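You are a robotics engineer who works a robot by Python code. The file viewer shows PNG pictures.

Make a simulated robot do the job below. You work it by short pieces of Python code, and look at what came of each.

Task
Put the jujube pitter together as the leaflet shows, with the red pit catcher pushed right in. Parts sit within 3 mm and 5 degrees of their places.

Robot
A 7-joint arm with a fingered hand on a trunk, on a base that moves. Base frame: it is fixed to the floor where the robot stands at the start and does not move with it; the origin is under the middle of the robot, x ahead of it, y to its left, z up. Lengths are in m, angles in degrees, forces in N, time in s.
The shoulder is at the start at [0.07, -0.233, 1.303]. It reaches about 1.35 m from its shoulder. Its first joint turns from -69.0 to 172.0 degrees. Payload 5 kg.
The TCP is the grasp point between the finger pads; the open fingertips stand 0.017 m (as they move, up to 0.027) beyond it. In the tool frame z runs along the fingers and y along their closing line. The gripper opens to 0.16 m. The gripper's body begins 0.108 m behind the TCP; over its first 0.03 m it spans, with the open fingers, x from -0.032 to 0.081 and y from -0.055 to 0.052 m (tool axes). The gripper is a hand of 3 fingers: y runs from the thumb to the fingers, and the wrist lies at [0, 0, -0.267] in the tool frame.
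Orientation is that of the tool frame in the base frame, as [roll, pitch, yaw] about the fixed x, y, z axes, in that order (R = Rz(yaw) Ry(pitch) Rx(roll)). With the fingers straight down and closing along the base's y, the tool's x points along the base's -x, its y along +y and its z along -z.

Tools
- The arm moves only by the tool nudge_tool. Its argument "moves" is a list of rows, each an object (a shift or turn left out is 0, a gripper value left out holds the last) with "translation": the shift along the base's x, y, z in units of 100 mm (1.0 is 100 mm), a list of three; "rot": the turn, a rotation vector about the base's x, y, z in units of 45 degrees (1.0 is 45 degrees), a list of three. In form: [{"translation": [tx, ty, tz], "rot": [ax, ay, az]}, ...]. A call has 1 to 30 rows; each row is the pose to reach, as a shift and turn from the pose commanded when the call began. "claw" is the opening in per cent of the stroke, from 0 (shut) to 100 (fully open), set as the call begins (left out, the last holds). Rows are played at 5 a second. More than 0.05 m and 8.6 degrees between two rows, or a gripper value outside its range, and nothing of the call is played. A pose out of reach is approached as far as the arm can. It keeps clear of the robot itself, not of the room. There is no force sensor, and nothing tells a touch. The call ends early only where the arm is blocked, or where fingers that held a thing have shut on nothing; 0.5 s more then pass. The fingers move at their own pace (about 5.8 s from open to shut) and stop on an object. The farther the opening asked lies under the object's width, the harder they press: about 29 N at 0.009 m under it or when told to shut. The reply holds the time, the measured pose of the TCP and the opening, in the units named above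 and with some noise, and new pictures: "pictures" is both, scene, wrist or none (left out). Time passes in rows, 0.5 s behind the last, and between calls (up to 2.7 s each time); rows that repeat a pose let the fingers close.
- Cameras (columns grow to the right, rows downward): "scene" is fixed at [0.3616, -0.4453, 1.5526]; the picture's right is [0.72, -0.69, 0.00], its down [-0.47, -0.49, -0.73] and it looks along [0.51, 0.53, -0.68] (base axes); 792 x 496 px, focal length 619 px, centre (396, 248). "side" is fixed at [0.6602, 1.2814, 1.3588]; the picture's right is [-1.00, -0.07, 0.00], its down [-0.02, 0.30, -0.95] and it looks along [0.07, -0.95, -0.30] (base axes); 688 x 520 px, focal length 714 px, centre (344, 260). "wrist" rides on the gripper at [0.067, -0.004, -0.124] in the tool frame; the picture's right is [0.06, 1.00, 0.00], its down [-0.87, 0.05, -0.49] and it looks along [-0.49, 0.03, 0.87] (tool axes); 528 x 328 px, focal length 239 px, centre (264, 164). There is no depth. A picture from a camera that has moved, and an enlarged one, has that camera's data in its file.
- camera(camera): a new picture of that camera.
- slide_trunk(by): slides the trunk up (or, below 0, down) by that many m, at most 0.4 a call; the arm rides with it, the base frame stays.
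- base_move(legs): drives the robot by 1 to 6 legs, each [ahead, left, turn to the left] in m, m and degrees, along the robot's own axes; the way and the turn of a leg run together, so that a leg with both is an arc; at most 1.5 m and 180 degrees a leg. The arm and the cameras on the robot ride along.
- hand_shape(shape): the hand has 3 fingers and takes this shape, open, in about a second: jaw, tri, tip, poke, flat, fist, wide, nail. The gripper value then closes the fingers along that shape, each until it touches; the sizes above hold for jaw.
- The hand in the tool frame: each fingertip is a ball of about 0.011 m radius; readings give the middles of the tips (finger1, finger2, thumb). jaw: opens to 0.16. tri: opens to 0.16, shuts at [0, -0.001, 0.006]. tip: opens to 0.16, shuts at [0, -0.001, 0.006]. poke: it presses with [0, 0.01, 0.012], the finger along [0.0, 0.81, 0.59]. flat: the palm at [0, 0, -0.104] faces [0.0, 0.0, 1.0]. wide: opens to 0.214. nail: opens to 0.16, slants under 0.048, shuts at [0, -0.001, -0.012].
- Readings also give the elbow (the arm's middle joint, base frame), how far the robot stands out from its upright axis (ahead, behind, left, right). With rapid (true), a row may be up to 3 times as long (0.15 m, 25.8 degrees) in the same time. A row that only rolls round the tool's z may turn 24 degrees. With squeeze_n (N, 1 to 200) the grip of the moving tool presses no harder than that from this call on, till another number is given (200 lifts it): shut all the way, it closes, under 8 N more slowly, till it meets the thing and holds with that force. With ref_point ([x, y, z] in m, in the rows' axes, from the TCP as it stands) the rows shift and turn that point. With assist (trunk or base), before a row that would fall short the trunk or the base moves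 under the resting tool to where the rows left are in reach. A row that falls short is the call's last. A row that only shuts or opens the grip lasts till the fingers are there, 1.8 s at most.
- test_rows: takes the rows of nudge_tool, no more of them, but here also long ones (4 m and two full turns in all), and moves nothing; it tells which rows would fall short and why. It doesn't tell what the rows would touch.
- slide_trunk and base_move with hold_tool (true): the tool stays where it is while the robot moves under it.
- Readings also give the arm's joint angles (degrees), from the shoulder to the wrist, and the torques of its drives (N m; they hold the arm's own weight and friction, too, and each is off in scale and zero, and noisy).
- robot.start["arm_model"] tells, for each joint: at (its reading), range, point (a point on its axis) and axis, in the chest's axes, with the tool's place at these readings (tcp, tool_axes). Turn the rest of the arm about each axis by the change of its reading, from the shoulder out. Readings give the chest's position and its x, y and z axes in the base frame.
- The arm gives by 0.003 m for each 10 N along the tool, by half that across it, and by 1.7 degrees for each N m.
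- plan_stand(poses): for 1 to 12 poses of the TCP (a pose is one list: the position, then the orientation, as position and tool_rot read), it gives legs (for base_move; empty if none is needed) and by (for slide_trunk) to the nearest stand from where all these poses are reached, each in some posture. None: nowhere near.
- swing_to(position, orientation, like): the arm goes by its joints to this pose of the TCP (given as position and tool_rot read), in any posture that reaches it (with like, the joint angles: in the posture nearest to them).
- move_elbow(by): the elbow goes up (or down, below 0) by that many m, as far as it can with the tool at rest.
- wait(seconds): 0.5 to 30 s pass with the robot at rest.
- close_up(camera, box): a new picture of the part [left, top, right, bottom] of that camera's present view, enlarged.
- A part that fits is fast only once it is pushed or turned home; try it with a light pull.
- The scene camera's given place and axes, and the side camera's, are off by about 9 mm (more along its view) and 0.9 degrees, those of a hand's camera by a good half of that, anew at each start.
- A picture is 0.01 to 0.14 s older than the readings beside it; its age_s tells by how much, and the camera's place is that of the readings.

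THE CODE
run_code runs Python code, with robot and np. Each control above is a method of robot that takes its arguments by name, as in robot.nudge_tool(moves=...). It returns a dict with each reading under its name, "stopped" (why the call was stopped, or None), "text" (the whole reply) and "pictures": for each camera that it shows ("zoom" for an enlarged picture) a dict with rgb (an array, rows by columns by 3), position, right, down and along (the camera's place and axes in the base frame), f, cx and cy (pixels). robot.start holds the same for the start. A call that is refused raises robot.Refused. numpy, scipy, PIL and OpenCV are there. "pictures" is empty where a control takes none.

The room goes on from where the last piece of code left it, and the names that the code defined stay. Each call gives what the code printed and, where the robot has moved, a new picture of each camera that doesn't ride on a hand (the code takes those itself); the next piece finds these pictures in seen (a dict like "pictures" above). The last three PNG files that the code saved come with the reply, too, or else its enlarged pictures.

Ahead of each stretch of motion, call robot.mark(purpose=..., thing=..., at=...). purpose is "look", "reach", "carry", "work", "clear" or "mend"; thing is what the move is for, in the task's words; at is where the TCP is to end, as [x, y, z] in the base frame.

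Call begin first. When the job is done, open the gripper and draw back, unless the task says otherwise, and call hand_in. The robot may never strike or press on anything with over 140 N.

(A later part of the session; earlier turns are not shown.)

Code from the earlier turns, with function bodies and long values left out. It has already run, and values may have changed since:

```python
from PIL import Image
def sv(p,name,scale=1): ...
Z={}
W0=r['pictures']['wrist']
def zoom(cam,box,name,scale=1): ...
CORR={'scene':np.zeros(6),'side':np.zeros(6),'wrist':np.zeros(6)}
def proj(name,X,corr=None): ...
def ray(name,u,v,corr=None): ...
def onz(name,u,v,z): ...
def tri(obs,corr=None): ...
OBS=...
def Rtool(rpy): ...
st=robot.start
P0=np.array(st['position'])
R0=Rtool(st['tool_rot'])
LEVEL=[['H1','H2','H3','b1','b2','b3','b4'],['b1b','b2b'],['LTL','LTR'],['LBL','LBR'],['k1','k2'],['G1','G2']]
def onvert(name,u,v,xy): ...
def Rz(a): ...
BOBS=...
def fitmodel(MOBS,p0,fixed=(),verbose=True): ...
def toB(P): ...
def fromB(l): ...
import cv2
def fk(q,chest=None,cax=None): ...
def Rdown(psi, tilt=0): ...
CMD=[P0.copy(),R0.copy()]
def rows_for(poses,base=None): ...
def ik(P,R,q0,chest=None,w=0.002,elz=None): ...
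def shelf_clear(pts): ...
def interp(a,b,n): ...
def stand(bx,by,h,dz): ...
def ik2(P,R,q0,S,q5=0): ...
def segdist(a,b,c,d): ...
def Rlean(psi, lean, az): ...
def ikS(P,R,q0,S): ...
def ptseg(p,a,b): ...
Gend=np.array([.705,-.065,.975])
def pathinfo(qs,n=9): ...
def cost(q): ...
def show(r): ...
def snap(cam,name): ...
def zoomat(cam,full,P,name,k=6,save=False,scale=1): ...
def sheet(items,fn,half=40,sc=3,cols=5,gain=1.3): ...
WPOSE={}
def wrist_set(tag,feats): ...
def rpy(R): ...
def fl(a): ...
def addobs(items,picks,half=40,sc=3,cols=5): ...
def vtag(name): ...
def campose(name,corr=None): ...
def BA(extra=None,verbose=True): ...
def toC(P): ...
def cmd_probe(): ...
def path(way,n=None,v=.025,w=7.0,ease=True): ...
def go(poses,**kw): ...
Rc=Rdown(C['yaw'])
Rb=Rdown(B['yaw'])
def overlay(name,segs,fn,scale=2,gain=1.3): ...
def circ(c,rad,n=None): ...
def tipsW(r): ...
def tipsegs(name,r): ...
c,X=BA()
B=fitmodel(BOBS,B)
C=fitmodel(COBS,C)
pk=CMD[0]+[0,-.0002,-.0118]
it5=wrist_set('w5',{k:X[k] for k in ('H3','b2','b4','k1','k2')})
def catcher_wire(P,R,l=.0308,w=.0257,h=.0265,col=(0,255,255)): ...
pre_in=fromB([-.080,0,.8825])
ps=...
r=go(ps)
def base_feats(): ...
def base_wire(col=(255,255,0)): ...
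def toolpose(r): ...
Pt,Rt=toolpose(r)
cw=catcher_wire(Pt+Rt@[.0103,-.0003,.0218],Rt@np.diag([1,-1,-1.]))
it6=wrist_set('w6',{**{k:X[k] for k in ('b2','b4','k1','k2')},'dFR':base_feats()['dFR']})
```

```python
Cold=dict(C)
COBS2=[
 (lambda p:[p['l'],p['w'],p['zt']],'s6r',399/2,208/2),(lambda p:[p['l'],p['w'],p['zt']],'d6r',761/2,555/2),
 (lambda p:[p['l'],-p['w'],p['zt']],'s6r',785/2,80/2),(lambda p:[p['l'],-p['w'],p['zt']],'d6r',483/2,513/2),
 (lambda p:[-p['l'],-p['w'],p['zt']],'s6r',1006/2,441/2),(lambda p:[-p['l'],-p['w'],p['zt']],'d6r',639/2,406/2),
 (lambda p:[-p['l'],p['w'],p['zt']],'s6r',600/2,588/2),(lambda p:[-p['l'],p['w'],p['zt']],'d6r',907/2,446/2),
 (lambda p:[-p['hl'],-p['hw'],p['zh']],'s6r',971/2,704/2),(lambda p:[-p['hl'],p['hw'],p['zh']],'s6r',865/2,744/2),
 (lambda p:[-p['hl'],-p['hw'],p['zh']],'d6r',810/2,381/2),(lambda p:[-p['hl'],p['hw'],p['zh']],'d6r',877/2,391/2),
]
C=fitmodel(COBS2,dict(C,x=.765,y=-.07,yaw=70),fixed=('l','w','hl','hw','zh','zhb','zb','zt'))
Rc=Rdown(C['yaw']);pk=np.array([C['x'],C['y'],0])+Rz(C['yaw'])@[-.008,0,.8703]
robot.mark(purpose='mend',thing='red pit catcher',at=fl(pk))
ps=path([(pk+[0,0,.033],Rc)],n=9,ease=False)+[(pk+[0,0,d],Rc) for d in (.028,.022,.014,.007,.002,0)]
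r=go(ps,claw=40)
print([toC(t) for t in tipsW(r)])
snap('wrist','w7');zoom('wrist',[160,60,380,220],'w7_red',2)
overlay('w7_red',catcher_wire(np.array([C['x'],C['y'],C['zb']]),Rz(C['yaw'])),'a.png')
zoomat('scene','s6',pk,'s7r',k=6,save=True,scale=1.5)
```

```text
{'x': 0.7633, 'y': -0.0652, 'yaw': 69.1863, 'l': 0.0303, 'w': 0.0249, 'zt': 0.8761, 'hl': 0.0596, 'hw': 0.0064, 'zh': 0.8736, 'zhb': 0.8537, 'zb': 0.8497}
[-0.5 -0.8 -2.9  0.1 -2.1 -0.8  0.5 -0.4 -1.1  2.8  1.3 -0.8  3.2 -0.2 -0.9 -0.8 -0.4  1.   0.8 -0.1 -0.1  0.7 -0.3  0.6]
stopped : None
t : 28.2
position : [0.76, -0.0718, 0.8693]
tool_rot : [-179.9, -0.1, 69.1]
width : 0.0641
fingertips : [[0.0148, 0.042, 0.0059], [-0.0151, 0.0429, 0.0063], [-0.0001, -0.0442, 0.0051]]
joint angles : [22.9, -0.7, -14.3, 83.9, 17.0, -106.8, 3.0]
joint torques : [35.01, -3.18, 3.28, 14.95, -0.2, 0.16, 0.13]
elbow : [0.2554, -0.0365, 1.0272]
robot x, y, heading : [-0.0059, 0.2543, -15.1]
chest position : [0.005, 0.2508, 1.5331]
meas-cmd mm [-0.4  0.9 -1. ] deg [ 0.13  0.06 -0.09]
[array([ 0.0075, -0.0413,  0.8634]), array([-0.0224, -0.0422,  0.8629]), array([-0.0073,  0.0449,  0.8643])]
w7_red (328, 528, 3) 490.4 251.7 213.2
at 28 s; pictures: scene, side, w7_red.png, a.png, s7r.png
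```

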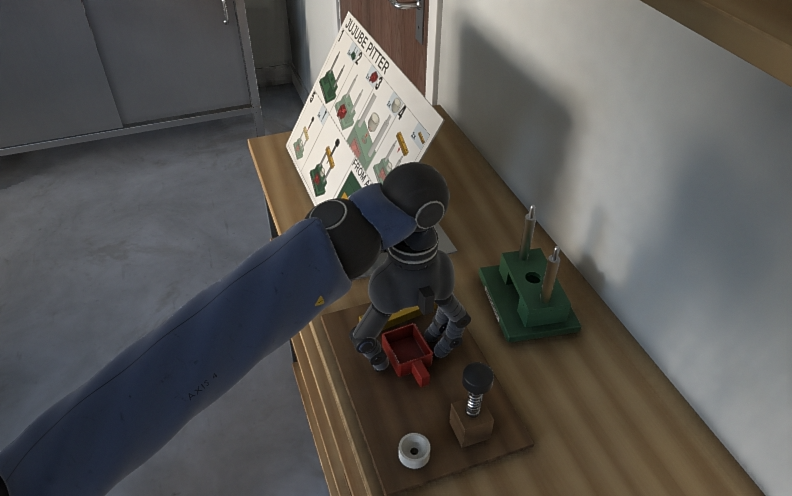

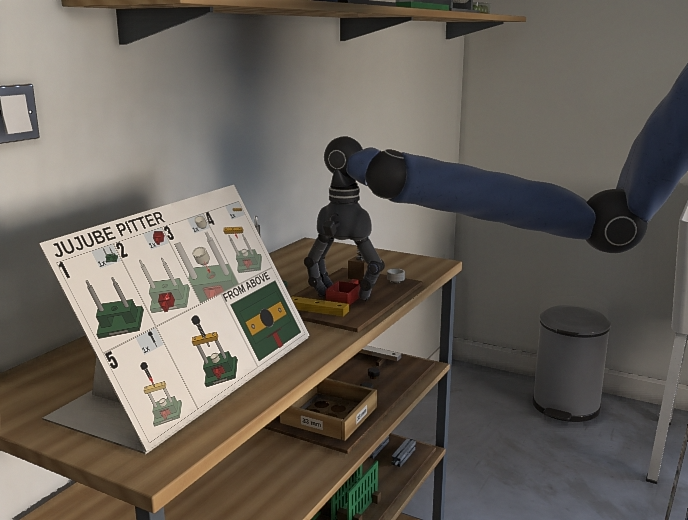

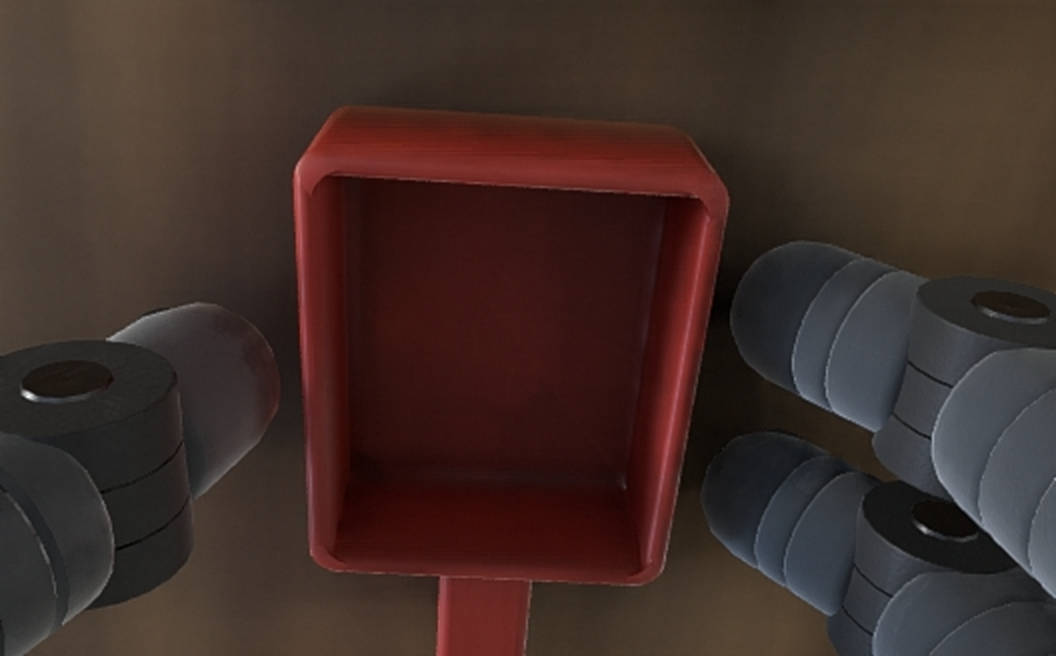

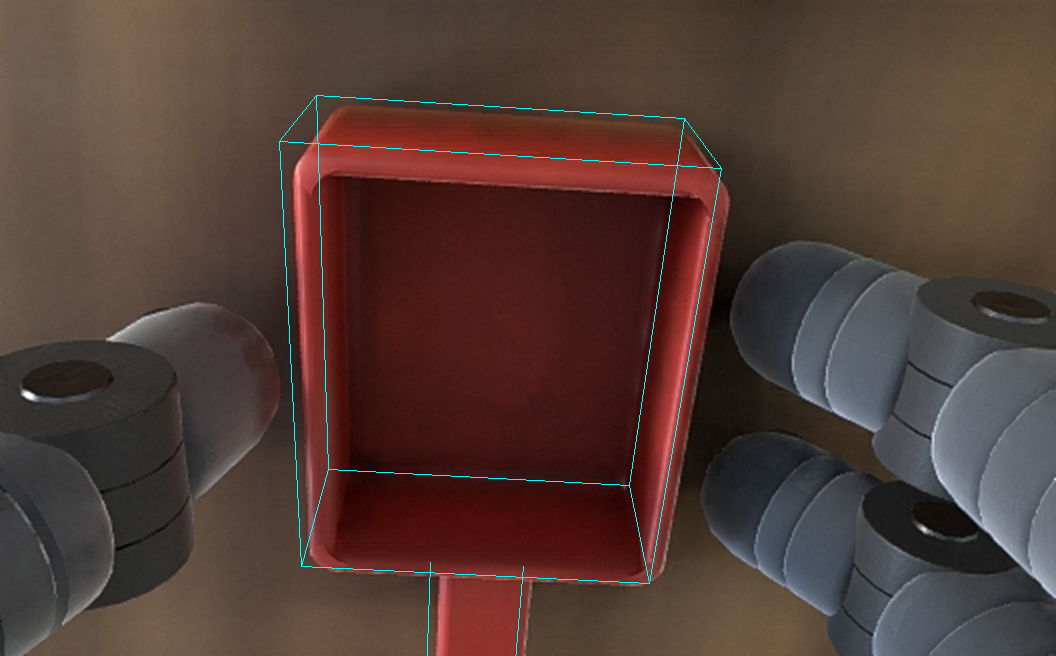

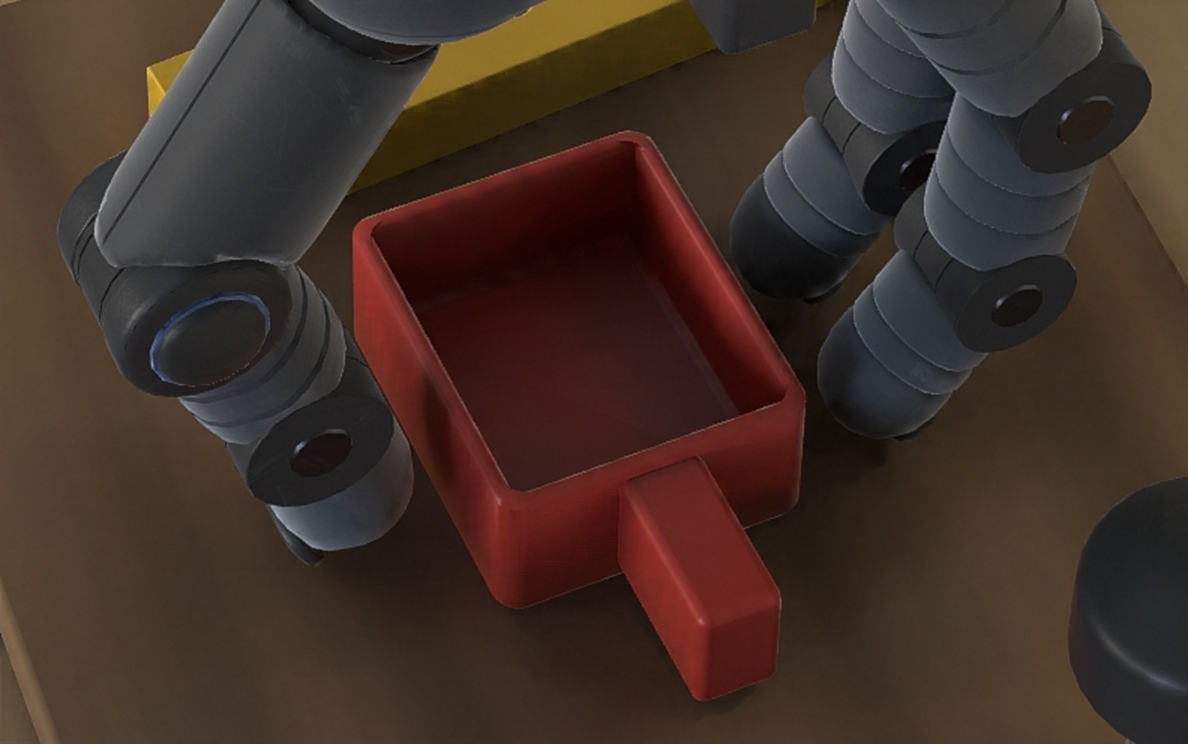

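```python
robot.mark(purpose='mend',thing='red pit catcher',at=fl(pk+[0,0,.008]))
def grab3(tag,P):
    zoom('wrist',[160,60,380,220],'w'+tag+'_g');zoomat('scene','s6',P,'s'+tag+'g',k=6);zoomat('side','d6',P,'d'+tag+'g',k=6)
def strip(names,fn,cols=2,w=700):
    ims=[Image.fromarray(np.clip(np.asarray(Z[n]['rgb'])*1.3,0,255).astype(np.uint8)) for n in names]
    ims=[i.resize((w,int(w*i.height/i.width)),Image.LANCZOS) for i in ims];h=max(i.height for i in ims)
    o=Image.new('RGB',(w*cols,h*((len(ims)+cols-1)//cols)))
    for k,i in enumerate(ims): o.paste(i,(w*(k%cols),h*(k//cols)))
    o.save(fn)
r=go([(pk,Rc)],claw=26,squeeze_n=9);grab3('8',pk)
r=go([(pk+[0,0,.003],Rc),(pk+[0,0,.008],Rc)]);grab3('9',pk)
strip(['w8_g','w9_g','s8g','s9g','d8g','d9g'],'a.png')
```

```text
stopped : None
t : 29.6
position : [0.76, -0.0722, 0.8698]
tool_rot : [-179.9, -0.1, 69.1]
width : 0.0471
fingertips : [[0.0148, 0.0337, 0.0066], [-0.0152, 0.0352, 0.0052], [0.0007, -0.0352, 0.0056]]
joint angles : [22.9, -0.7, -14.3, 84.0, 17.0, -106.9, 3.0]
joint torques : [33.52, -1.63, 3.39, 15.19, -0.13, 0.2, 0.31]
elbow : [0.2546, -0.0367, 1.0299]
robot x, y, heading : [-0.0059, 0.2543, -15.1]
chest position : [0.0051, 0.2508, 1.5331]
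meas-cmd mm [-0.4  0.5 -0.5] deg [ 0.13  0.06 -0.09]
w8_g (328, 528, 3) 490.4 251.7 213.2
stopped : None
t : 30.4
position : [0.7614, -0.0719, 0.8783]
tool_rot : [-180.0, -0.1, 69.1]
width : 0.0471
fingertips : [[0.0148, 0.0337, 0.0066], [-0.0152, 0.0352, 0.0052], [0.0007, -0.0352, 0.0056]]
joint angles : [23.1, -0.5, -14.5, 84.7, 17.0, -107.7, 3.2]
joint torques : [36.24, -1.9, 4.05, 15.51, -0.26, 0.26, 0.31]
elbow : [0.2549, -0.0407, 1.032]
robot x, y, heading : [-0.0059, 0.2543, -15.1]
chest position : [0.0051, 0.2508, 1.5331]
meas-cmd mm [1.  0.8 0. ] deg [ 0.09 -0.04 -0.09]
w9_g (328, 528, 3) 490.4 251.7 213.2
at 30 s; pictures: scene, side, w8_g.png, w9_g.png, a.png
```

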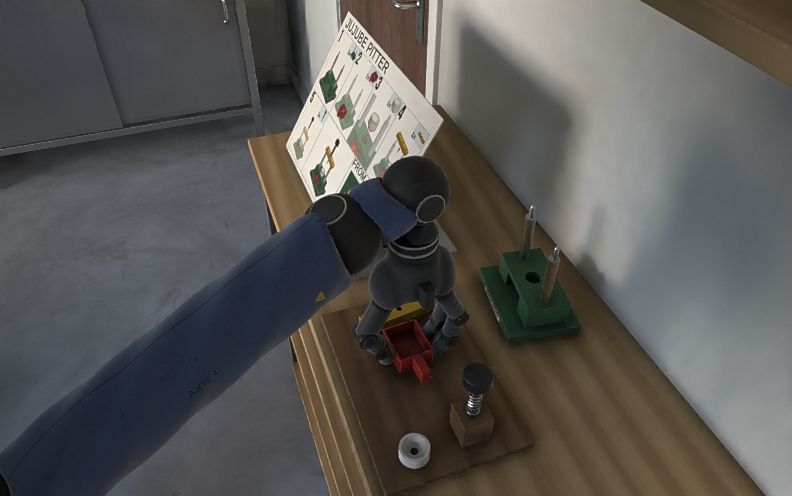

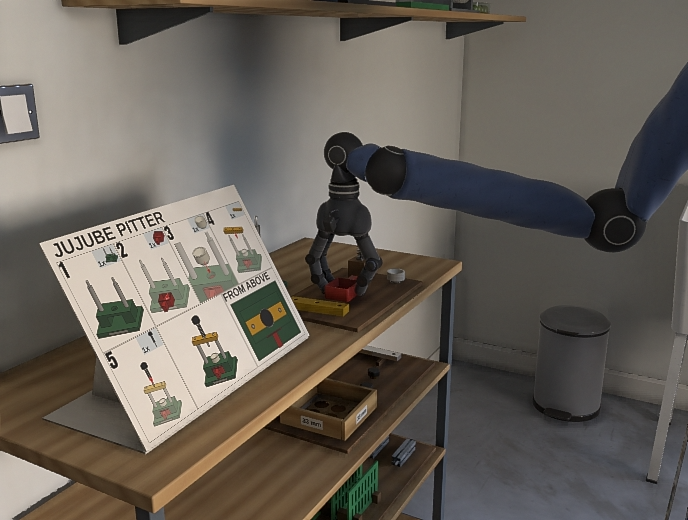

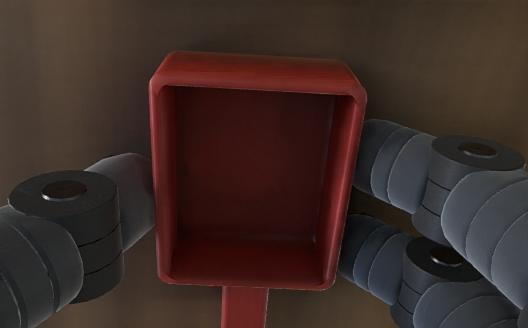

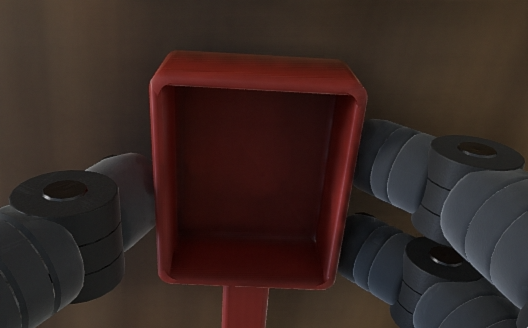

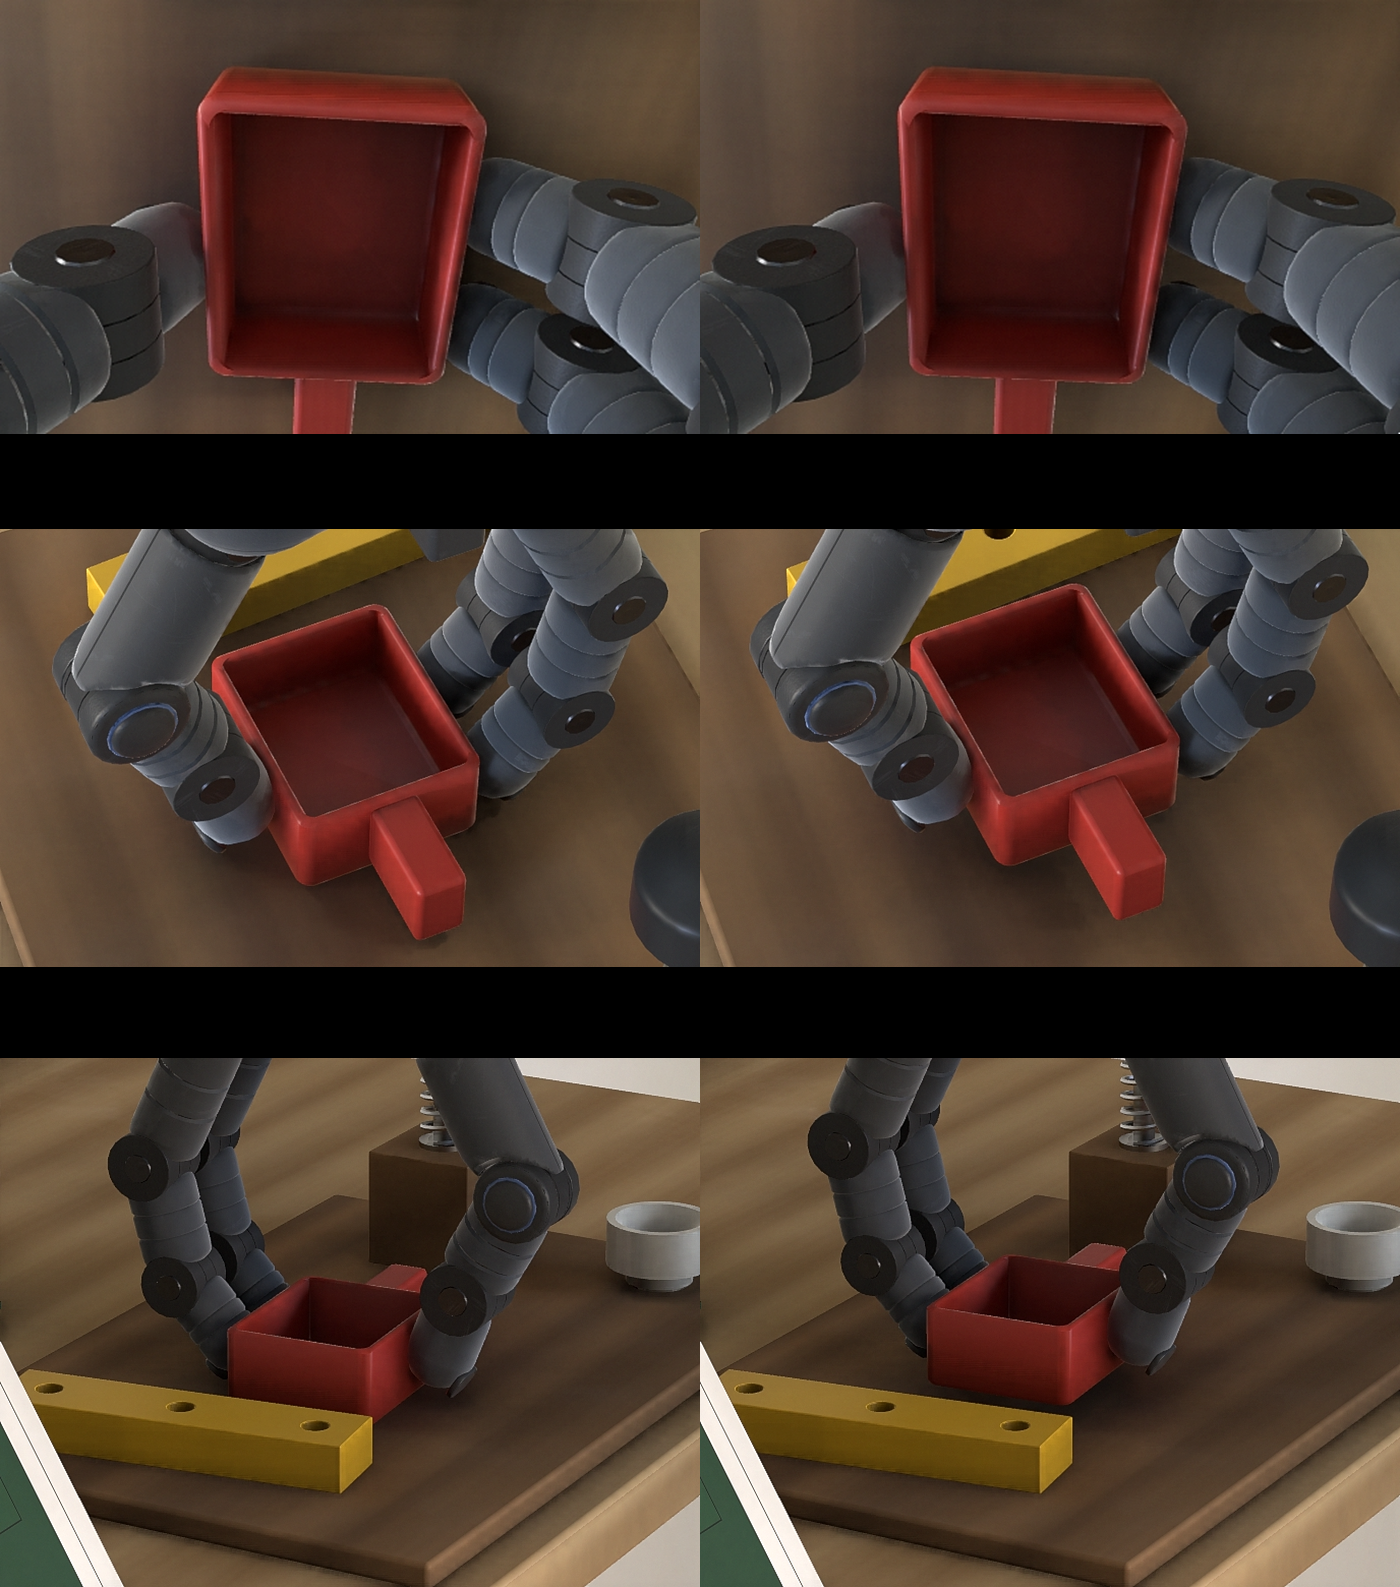

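```python
def redmask(n):
    a=np.asarray(Z[n]['rgb']).astype(float);return ((a[...,0]>1.9*a[...,1])&(a[...,0]>1.8*a[...,2])&(a[...,0]>18))
def mstat(n):
    m=cv2.morphologyEx(redmask(n).astype(np.uint8),cv2.MORPH_CLOSE,np.ones((9,9)));y,x=np.nonzero(m);return np.array([x.mean(),y.mean(),np.sqrt(len(x))])
zoom('wrist',[160,60,380,220],'w10_g')
print(mstat('w8_g'),mstat('w9_g'),mstat('w10_g'))
pre_in=fromB([-.079,0,.8815])
ps=path([(pk+[.012,0,.02],Rdown(60)),(np.array([.83,-.072,.892]),Rdown(12)),(fromB([-.113,-.003,.891]),Rdown(B['yaw']+7)),(fromB([-.094,0,.887]),Rb),(pre_in,Rb)],n=28,v=.012,w=6)
print(robot.test_rows(moves=rows_for(ps))['text'])
robot.mark(purpose='carry',thing='red pit catcher',at=fl(fromB([-.058,0,.8785])))
r=go(ps[:9]);zoom('wrist',[160,60,380,220],'w11_g');print(mstat('w11_g'))
if not r['stopped'] and np.abs(mstat('w11_g')-mstat('w9_g')).max()<2.5:
    r=go(ps[9:]);zoom('wrist',[160,60,380,220],'w12_g');print(mstat('w12_g'))
    Pt,Rt=toolpose(r)
    cw=catcher_wire(Pt+Rt@[.0063,0,.0205],Rt@np.diag([1,-1,-1.]))
    snap('wrist','w12');overlay('w12',cw+base_wire(),'a.png')
    zoomat('scene','s6',fromB([-.05,0,.875]),'s12b',k=5);overlay('s12b',cw+base_wire(),'b.png',1.7,1.6)
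    strip(['w9_g','w12_g'],'c.png')
else: strip(['w9_g','w11_g'],'c.png')
```

```text
w10_g (328, 528, 3) 490.4 251.7 213.2
[251.3315 173.3242 217.0392] [251.7238 172.7983 216.8386] [251.7119 172.9181 216.6379]
every row is in reach
fingertips at the last pose, as now bent (base frame): [[0.908, -0.112, 0.874], [0.882, -0.096, 0.875], [0.933, -0.046, 0.876]]
stopped : None
t : 32.8
position : [0.8052, -0.0712, 0.8915]
tool_rot : [-179.8, -0.1, 33.1]
width : 0.0471
fingertips : [[0.0148, 0.0337, 0.0066], [-0.0152, 0.0352, 0.0052], [0.0007, -0.0352, 0.0056]]
joint angles : [29.0, -0.2, -19.1, 77.6, 31.3, -107.5, 28.7]
joint torques : [39.84, -2.86, 3.26, 15.29, -0.14, 0.11, 0.12]
elbow : [0.3027, -0.0521, 1.06]
robot x, y, heading : [-0.0059, 0.2543, -15.1]
chest position : [0.0057, 0.2507, 1.5331]
meas-cmd mm [ 0.5  1.3 -0.3] deg [0.22 0.02 0.29]
w11_g (328, 528, 3) 490.4 251.7 213.2
[252.7409 172.7395 215.569 ]
stopped : None
t : 37.1
position : [0.915, -0.074, 0.8806]
tool_rot : [179.8, -0.1, -33.4]
width : 0.0471
fingertips : [[0.0148, 0.0337, 0.0066], [-0.0152, 0.0352, 0.0052], [0.0007, -0.0352, 0.0056]]
joint angles : [44.2, -8.6, -14.4, 48.1, 54.3, -94.5, 70.3]
joint torques : [47.27, -5.75, 1.47, 15.36, -0.02, 0.29, 0.11]
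elbow : [0.4273, -0.0041, 1.1631]
robot x, y, heading : [-0.0059, 0.2543, -15.1]
chest position : [0.0069, 0.2533, 1.5338]
meas-cmd mm [ 0.9  1.6 -0.9] deg [-0.22  0.03  0.27]
w12_g (328, 528, 3) 490.4 251.7 213.2
[246.2348 185.0606 176.281 ]
at 37 s; pictures: scene, side, a.png, b.png, c.png
```

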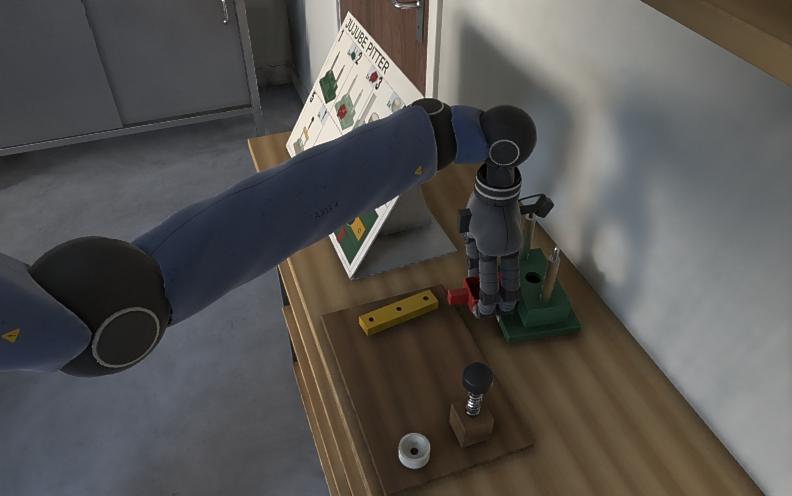

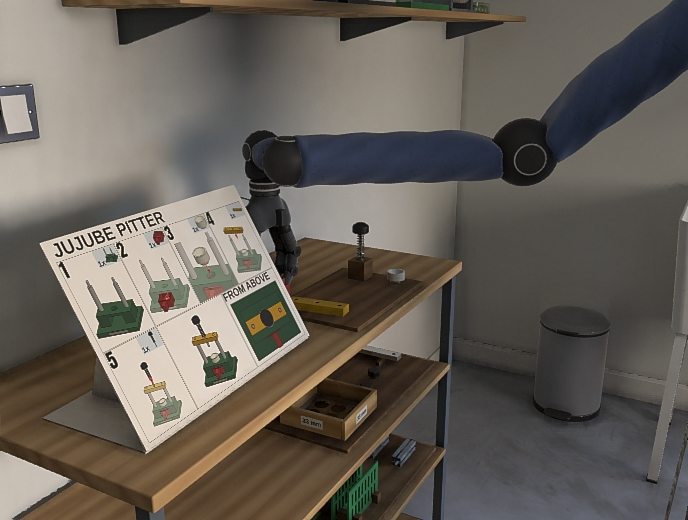

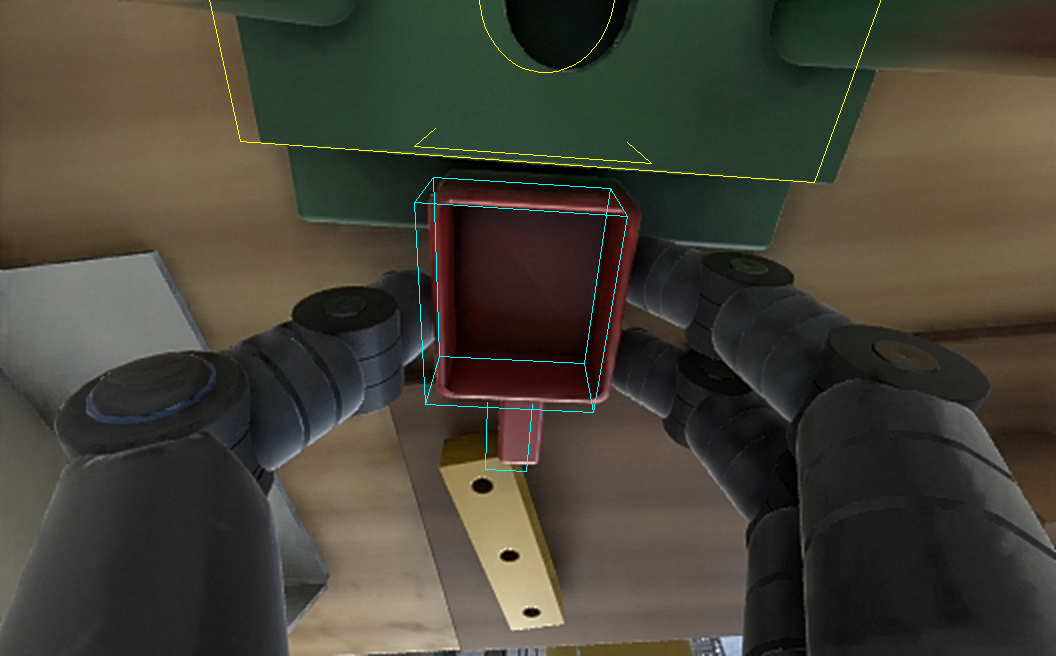

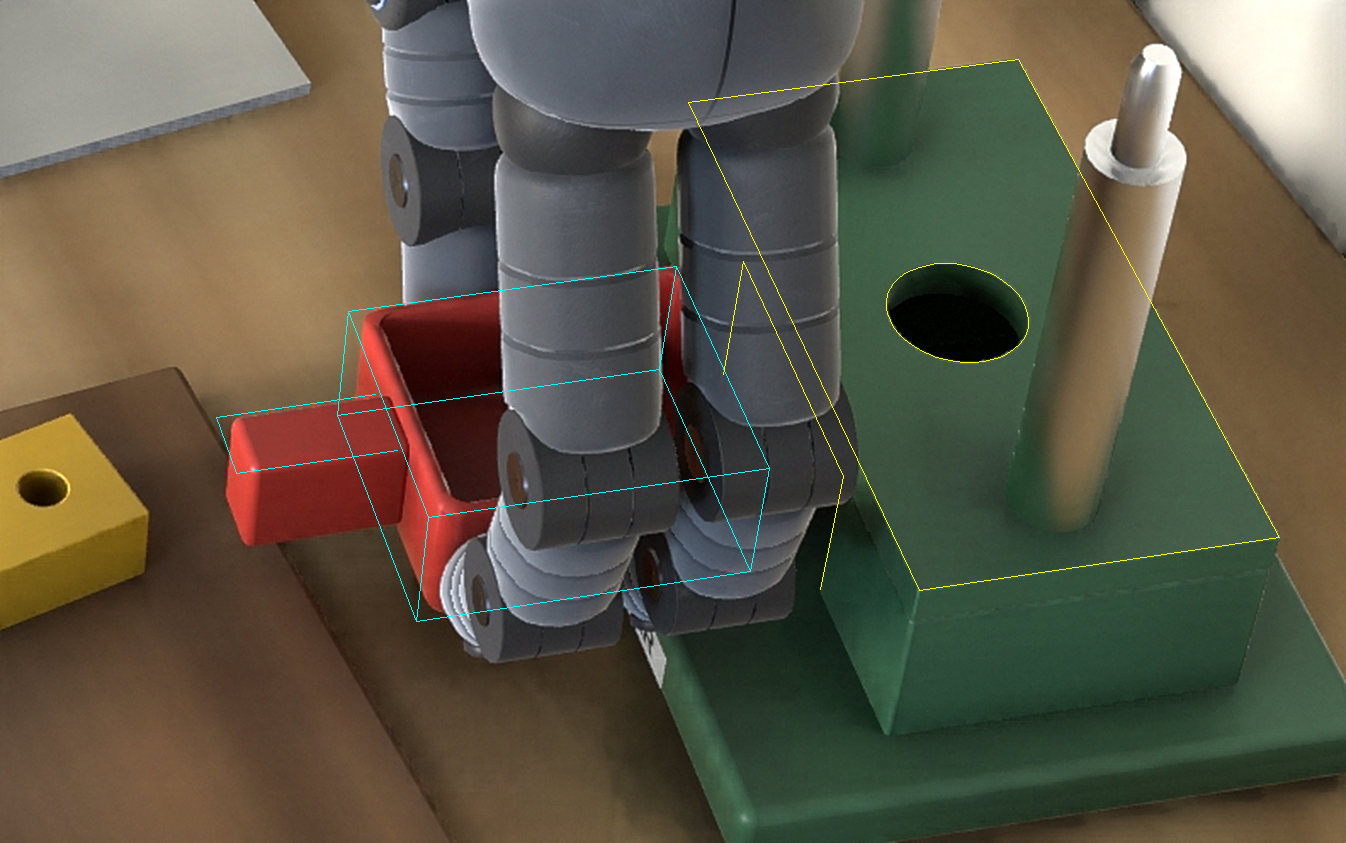

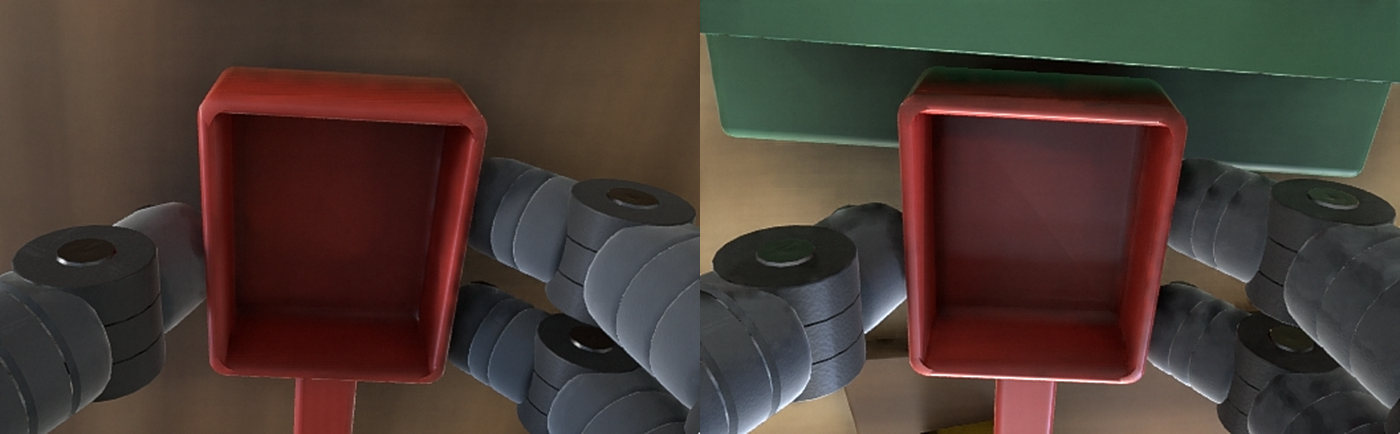

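```python
WPOSE['w12']=r
for t,rr in WPOSE.items():
    Pt,Rt=toolpose(rr);p=Z[t]
    print(t,np.round(Rt.T@(p['position']-Pt)*1000,1),np.round(Rt.T@p['right'],3),np.round(Rt.T@p['along'],3))
print(np.round(R0.T@(W0['position']-P0)*1000,1))
p=snap('wrist','w12');print(p['position'],Z['w12_g']['position'])
print(CORR['wrist'])
feats={**{k:X[k] for k in ('H1','H2','H3','b1','b2','b3','b4')},**{k:base_feats()[k] for k in ('dFL','dFR')}}
it12=wrist_set('w12',feats);sheet(it12,'sh.png',half=60,sc=2);sheet(it6,'sh2.png')
```

```text
w1 [  67.    -6.4 -124.8] [0.062 0.998 0.001] [-0.49   0.03   0.871]
w2 [  66.6   -4.9 -124.6] [0.064 0.998 0.   ] [-0.491  0.031  0.871]
w3 [  64.5   -4.8 -125.5] [0.064 0.998 0.001] [-0.489  0.03   0.872]
w4 [  65.1   -6.5 -125.2] [ 0.066  0.998 -0.003] [-0.491  0.035  0.87 ]
w5 [  65.2   -5.3 -123.4] [ 0.065  0.998 -0.003] [-0.49   0.035  0.871]
w6 [  66.9   -6.2 -123.8] [0.066 0.998 0.   ] [-0.489  0.032  0.872]
w12 [  68.7   -2.4 -123.9] [0.064 0.998 0.002] [-0.493  0.03   0.869]
[  67.2   -5.4 -124. ]
[ 0.9737 -0.1093  1.0046] [ 0.9737 -0.1093  1.0046]
[ 0.0017 -0.003   0.0026 -0.0075  0.0035  0.0003]
at 37 s; pictures: sh.png, sh2.png
```

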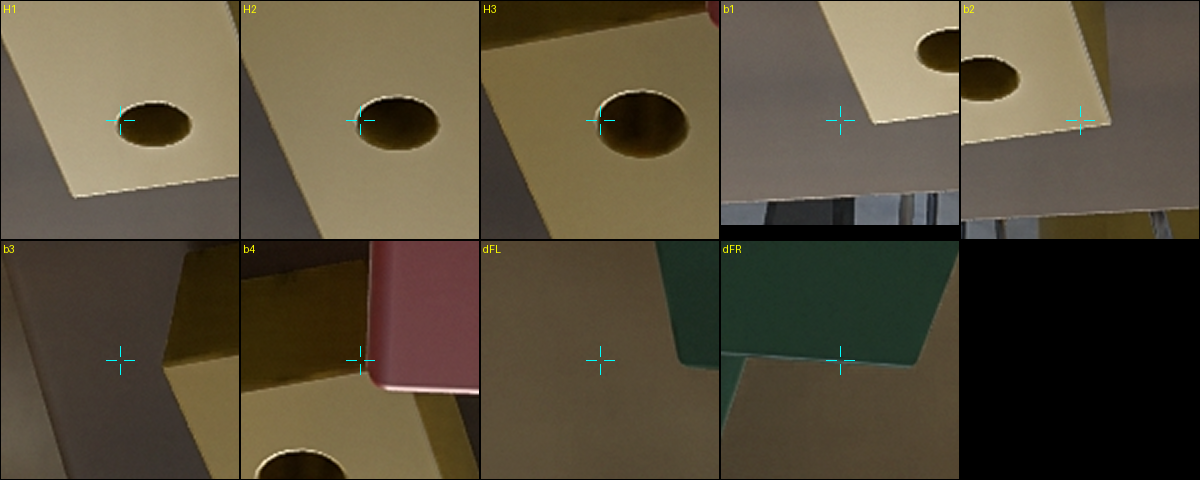

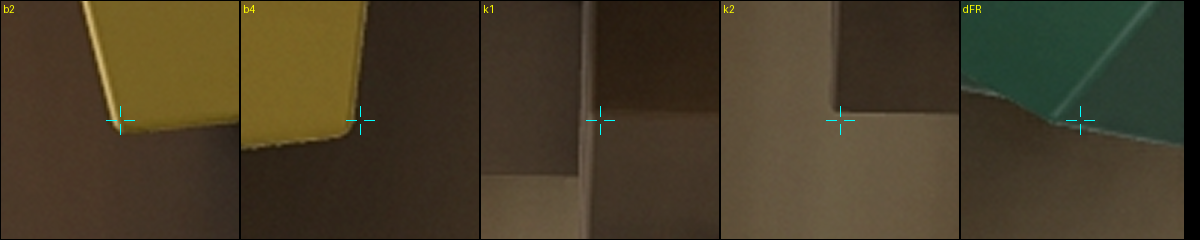

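```python
OBS['dFL']=[('s_b1',383/2,663/2)];OBS['dFR']=[('s_b2',765/2,584/2)]
addobs(it12,[(154,124),(397,123),(641,123),(874,124),(1111,125),(163,366),(678,366),(917,367)],half=60,sc=2)
addobs(it6,[(119,135),(350,136),(587,114),(832,113),(1052,122)])
LEVEL.append(['dFL','dFR'])
Rcam_t=np.array([[.064,.998,0],[-.869,.055,-.491],[-.4905,.031,.871]]).T
u_,_,v_=np.linalg.svd(Rcam_t);Rcam_t=u_@v_
def tool_from_cam(n):
    p=Z[n];R=np.array([p['right'],p['down'],p['along']]).T;u_,_,v_=np.linalg.svd(R);Rt=u_@v_@Rcam_t.T
    return p['position']-Rt@[.067,-.004,-.124],Rt
cmds={'w3':Gend,'w4':np.array([.7157,-.0958,.883]),'w5':np.array([.7157,-.096,.8712]),'w7':pk,'w8_g':pk,'w9_g':pk+[0,0,.008],'w11_g':ps[8][0],'w12':pre_in}
for n_,pc in cmds.items(): print(n_,np.round((tool_from_cam(n_)[0]-pc)*1000,1))
def tipsC(n,rr):
    P,R=tool_from_cam(n);return P+np.array(rr['fingertips'])@R.T
T0=tipsC('W0',st);T4=tipsC('w4',WPOSE['w4'])
KNOWN=[(T0[0],('d_fing',371,402),0.002),(T0[1],('d_fing',238,400),0.002),(T0[2],('s_thumb',305,388),0.002),(T4[2],('d4h',694/1.5,464/1.5),.001),(T4[0],('d4h',354/1.5,533/1.5),.001),(T4[2],('w4',374/2,305/2),.001),(T4[0],('w4',684/2,273/2),.001),(T4[1],('w4',660/2,361/2),.001)]
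c,X=BA(); CORR.update(c)
for P,(n_,u,v),_ in KNOWN: print(n_,np.round((proj(n_,P)-[u,v])*np.linalg.norm(P-Z[n_]['position'])/Z[n_]['f']*1000,1))
B=fitmodel(BOBS,B); C=fitmodel(COBS2,C,fixed=('l','w','hl','hw','zhb','zb'))
```

```text
w3 [-0.8 -1.1  1.6]
w4 [-0.3 -2.9  1.6]
w5 [-1.4 -1.1 -0.2]
w7 [-0.  -0.3  0. ]
w8_g [ 0.  -0.7  0.4]
w9_g [-0.9 -0.4 -0.2]
w11_g [-1.4 -0.2  0.5]
w12 [ 1.1 -0.2 -0.8]
scene [-1.96 -0.38 -1.06] [0.943 0.931 0.4  ]
side [ 2.57  1.27 -1.75] [-0.035 -0.129  0.181]
wrist [ 0.04 -1.85  2.21] [-0.407  0.185  0.188]
w0 [-0.17 -0.13 -0.3 ] [ 0.023 -0.042  0.001]
w1 [ 0.25 -0.06  0.28] [0.021 0.106 0.015]
w12 [-0.2  -0.15  0.16] [ 0.019 -0.024 -0.01 ]
w2 [-0.11  0.55  0.24] [-0.112 -0.042 -0.032]
w3 [ 0.03 -0.11  0.44] [ 0.039 -0.01   0.084]
w4 [-0.11 -0.69 -0.41] [ 0.129 -0.01   0.002]
w5 [-0.15  0.23 -0.14] [-0.048 -0.032 -0.037]
w6 [ 0.74  0.29 -0.25] [-0.094  0.096 -0.006]
H1 [0.7638 0.0081 0.866 ] max res 0.8
H2 [ 0.8078 -0.0053  0.8661] max res 1.0
H3 [ 0.8519 -0.0188  0.8661] max res 0.8
b1 [0.7546 0.0253 0.8659] max res 1.1
b2 [ 0.7466 -0.0013  0.866 ] max res 1.2
b1b [0.7546 0.0253 0.8506] max res 0.6
b2b [ 0.7466 -0.0012  0.8506] max res 0.7
b3 [ 0.869  -0.0096  0.866 ] max res 0.7
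b4 [ 0.8609 -0.0361  0.8661] max res 1.9
k1 [ 0.7251 -0.1801  0.892 ] max res 1.6
k2 [ 0.7084 -0.2162  0.8921] max res 0.9
LTL [1.1122 0.4366 1.1067] max res 0.6
LTR [0.947  0.0498 1.1068] max res 0.5
LBL [0.9747 0.4959 0.8461] max res 0.7
LBR [0.8096 0.1091 0.8461] max res 1.5
G1 [0.8223 0.1226 0.8579] max res 0.8
G2 [0.8748 0.2451 0.8579] max res 0.7
G3 [0.8691 0.1022 0.9467] max res 0.6
G4 [0.8569 0.1357 0.9042] max res 0.4
F1 [0.974  0.486  0.8523] max res 0.5
pinR [ 0.9522 -0.1591  0.9979] max res 0.8
k1b [ 0.725  -0.1801  0.8507] max res 0.4
dFL [ 0.9876 -0.0534  0.8954] max res 0.5
dFR [ 0.9189 -0.1558  0.8953] max res 0.6
sd first pt [0.0002 0.0002 0.0005] wrist [0.0003 0.0004 0.0004]
d_fing [-2.1  1.3]
d_fing [-0.8  0.6]
s_thumb [-0.8 -1.5]
d4h [ 0.  -1.1]
d4h [-0.1 -0.7]
w4 [-0.3  1.6]
w4 [-0.2  1.6]
w4 [0.1 0.8]
{'x': 0.9777, 'y': -0.121, 'yaw': -33.828, 's': 0.0461, 'zpin': 0.9976, 'zsh': 0.9766, 'd': 0.0294, 'd2': 0.0349, 'w': 0.0617, 'zd': 0.8954, 'zp': 0.8581, 't': 0.0272, 'zt': 0.8872}
[ 0.7 -0.  -0.1  0.1  0.   0.   0.1 -0.2 -0.2  0.2 -0.5  0.3 -0.3  0.3  0.4 -0.7  1.1 -0.5  0.4 -0.1 -1.1 -0.4 -0.   0.5 -0.7  0.2 -0.2  0.4  0.1
  0.2  0.7 -0.3 -0.6  0.1]
{'x': 0.7618, 'y': -0.0663, 'yaw': 68.9268, 'l': 0.0303, 'w': 0.0249, 'zt': 0.8771, 'hl': 0.0596, 'hw': 0.0064, 'zh': 0.875, 'zhb': 0.8537, 'zb': 0.8497}
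[-0.7 -1.  -3.1  0.6 -1.9 -0.8  0.2  0.  -0.8  3.3  1.3 -0.5  3.   0.1 -0.7 -0.5 -0.3  0.7  0.8 -0.4  0.2 -0.1  0.  -0.1]
at 37 s; pictures: none, as the robot has not moved
```

```python
zoom('wrist',[190,70,350,250],'w12_c',2.5)
zoomat('scene','s6',fromB([-.085,0,.875]),'s12c',k=6,save=True,scale=2)
```

```text
w12_c (328, 528, 3) 435.9 253.1 171.3
at 37 s; pictures: w12_c.png, s12c.png
```

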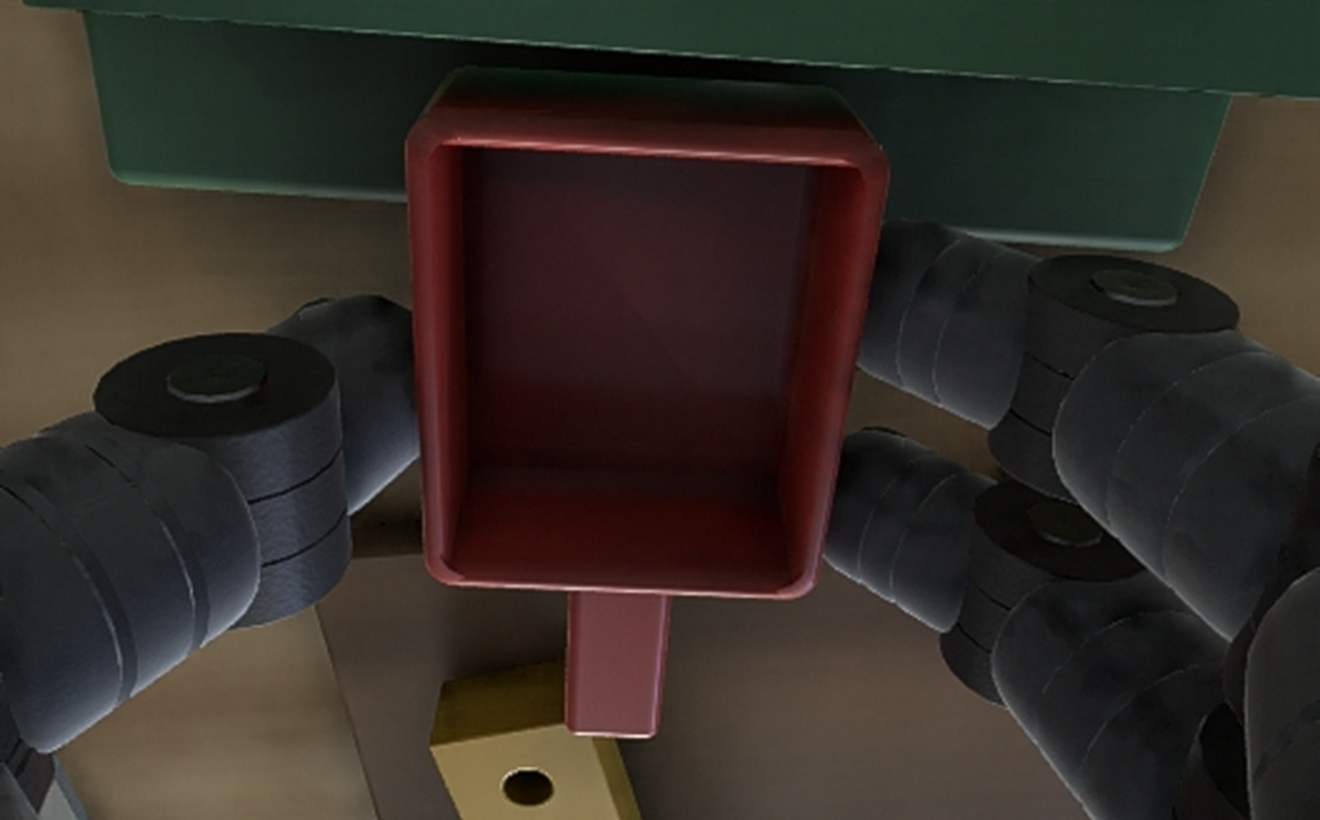

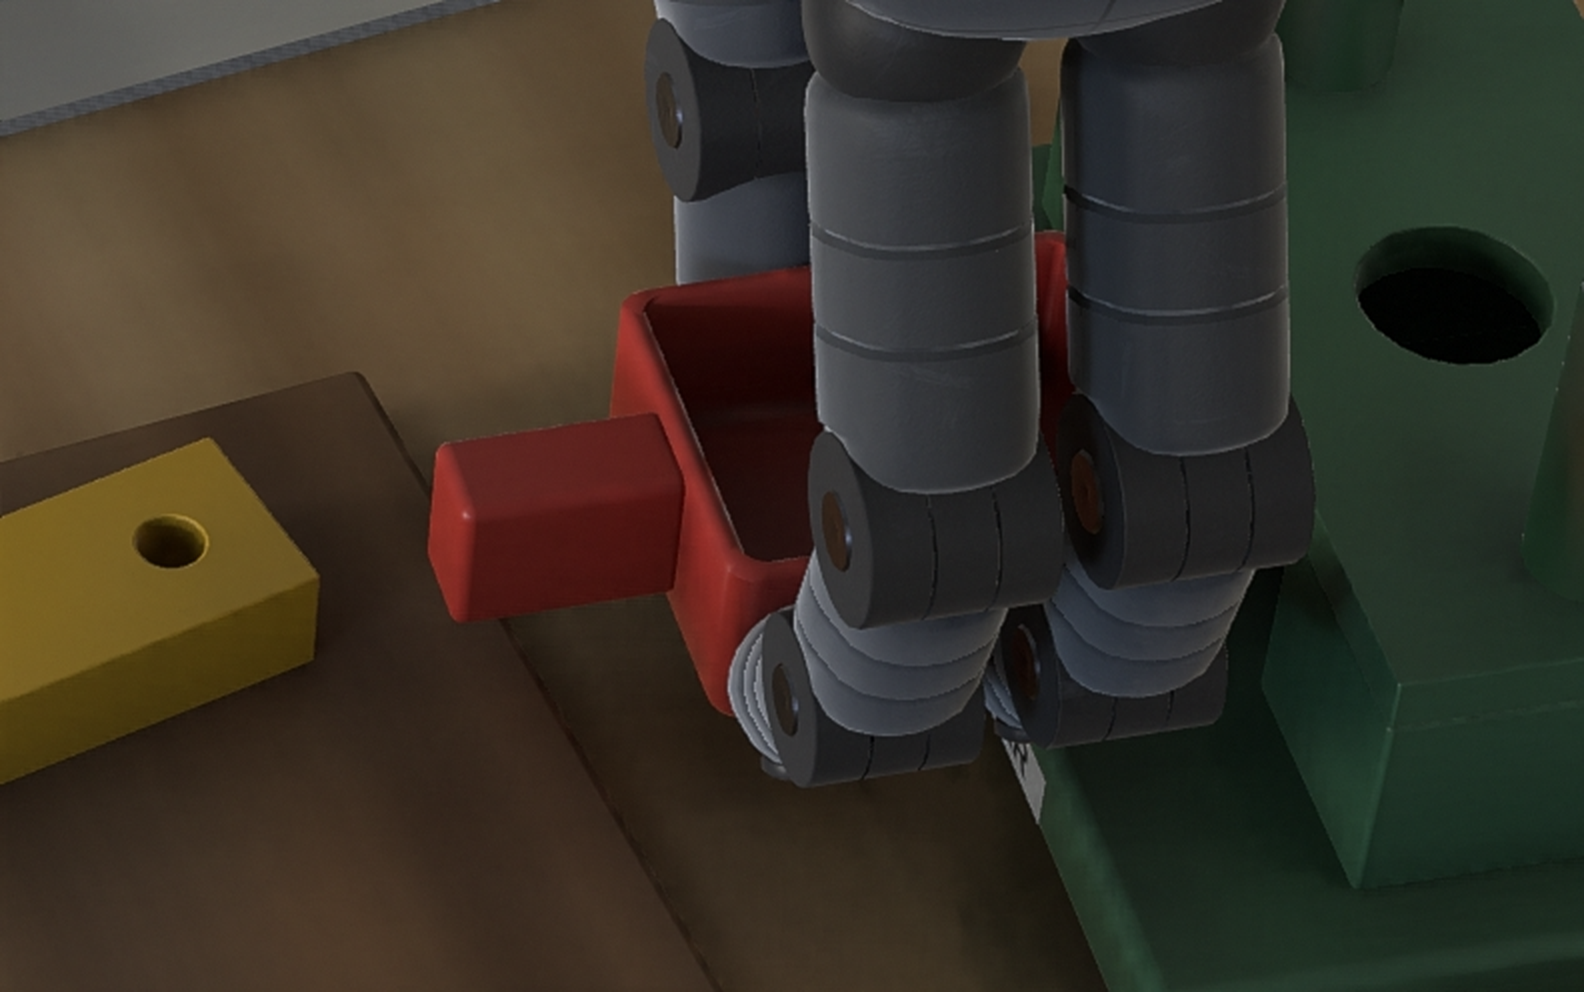

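```python
for nm,a,b in [('handle L',(438,444),(567,735)),('handle R',(465,518),(657,739)),('rear L',(627,295),(428,584)),('rear R',(738,580),(812,601))]:
    P,e=tri([('s12c',a[0]/2,a[1]/2),('w12_c',b[0]/2.5,b[1]/2.5)]);print(nm,toB(P),e)
zt=tri([('s12c',627/2,295/2),('w12_c',428/2.5,584/2.5)])[0][2]
for nm,uv in [('L front',(406,160)),('L rear',(424,550)),('R front',(887,180)),('R rear',(821,570)),('rear',(480,587)),('rear2',(780,600)),('front in',(470,147)),('front in2',(830,166))]:
    print(nm,toB(onz('w12_c',uv[0]/2.5,uv[1]/2.5,zt-.001)))
print('cmd',toB(CMD[0]),'rim above bottom',C['zt']-.8506,'ceiling',B['zt'],'plate',B['zp'])
```

```text
handle L [-0.1294  0.0084  0.8845] [0. 0.]
handle R [-0.1293 -0.0049  0.8846] [0.0001 0.0001]
rear L [-0.1     0.0274  0.8873] [0.0004 0.0004]
rear R [-0.0998 -0.0233  0.8872] [0.0001 0.0001]
L front [-0.0441  0.0289  0.8863]
L rear [-0.0955  0.0282  0.8863]
R front [-0.0428 -0.0229  0.8863]
R rear [-0.0954 -0.0239  0.8863]
rear [-0.1011  0.021   0.8863]
rear2 [-0.1007 -0.0192  0.8863]
front in [-0.0422  0.022   0.8863]
front in2 [-0.0417 -0.0165  0.8863]
cmd [-0.0781  0.0023  0.8815] rim above bottom 0.02647374228153121 ceiling 0.8871552026407389 plate 0.8581412712339045
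at 37 s; pictures: none, as the robot has not moved
```

```python
def dB(du=0,dv=0,dz=0): return Rz(B['yaw'])@np.array([du,dv,dz],float)
p0=CMD[0].copy();Rb2=Rz(-.7)@CMD[1]
ps=[(p0+dB(.001,-.0012,-.0007),Rb2),(p0+dB(.003,-.0024,-.0014),Rb2)]+[(p0+dB(d,-.0024,-.0014),Rb2) for d in (.006,.010,.014,.017,.019)]+[(p0+dB(.0193,-.0024,-.002),Rb2)]
robot.mark(purpose='carry',thing='red pit catcher',at=fl(ps[-1][0]))
r=go(ps)
snap('wrist','w13');overlay('w13',base_wire(),'a.png')
zoomat('scene','s6',fromB([-.05,0,.875]),'s13b',k=5);overlay('s13b',catcher_wire(fromB([-.0507,0,B['zp']]),Rz(B['yaw']))+base_wire(),'b.png',1.7,1.6)
```

```text
stopped : None
t : 39.1
position : [0.9293, -0.0873, 0.8777]
tool_rot : [179.9, 0.2, -34.2]
width : 0.0471
fingertips : [[0.0148, 0.0337, 0.0066], [-0.0152, 0.0352, 0.0052], [0.0007, -0.0352, 0.0056]]
joint angles : [46.3, -9.5, -10.7, 43.9, 52.2, -91.3, 71.2]
joint torques : [47.63, -4.28, 0.48, 17.04, -0.06, 0.17, 0.29]
elbow : [0.4404, 0.0, 1.1783]
robot x, y, heading : [-0.0059, 0.2543, -15.1]
chest position : [0.007, 0.2532, 1.5338]
meas-cmd mm [ 0.5  1.1 -1.8] deg [0.03 0.22 0.17]
at 39 s; pictures: scene, side, a.png, b.png
```

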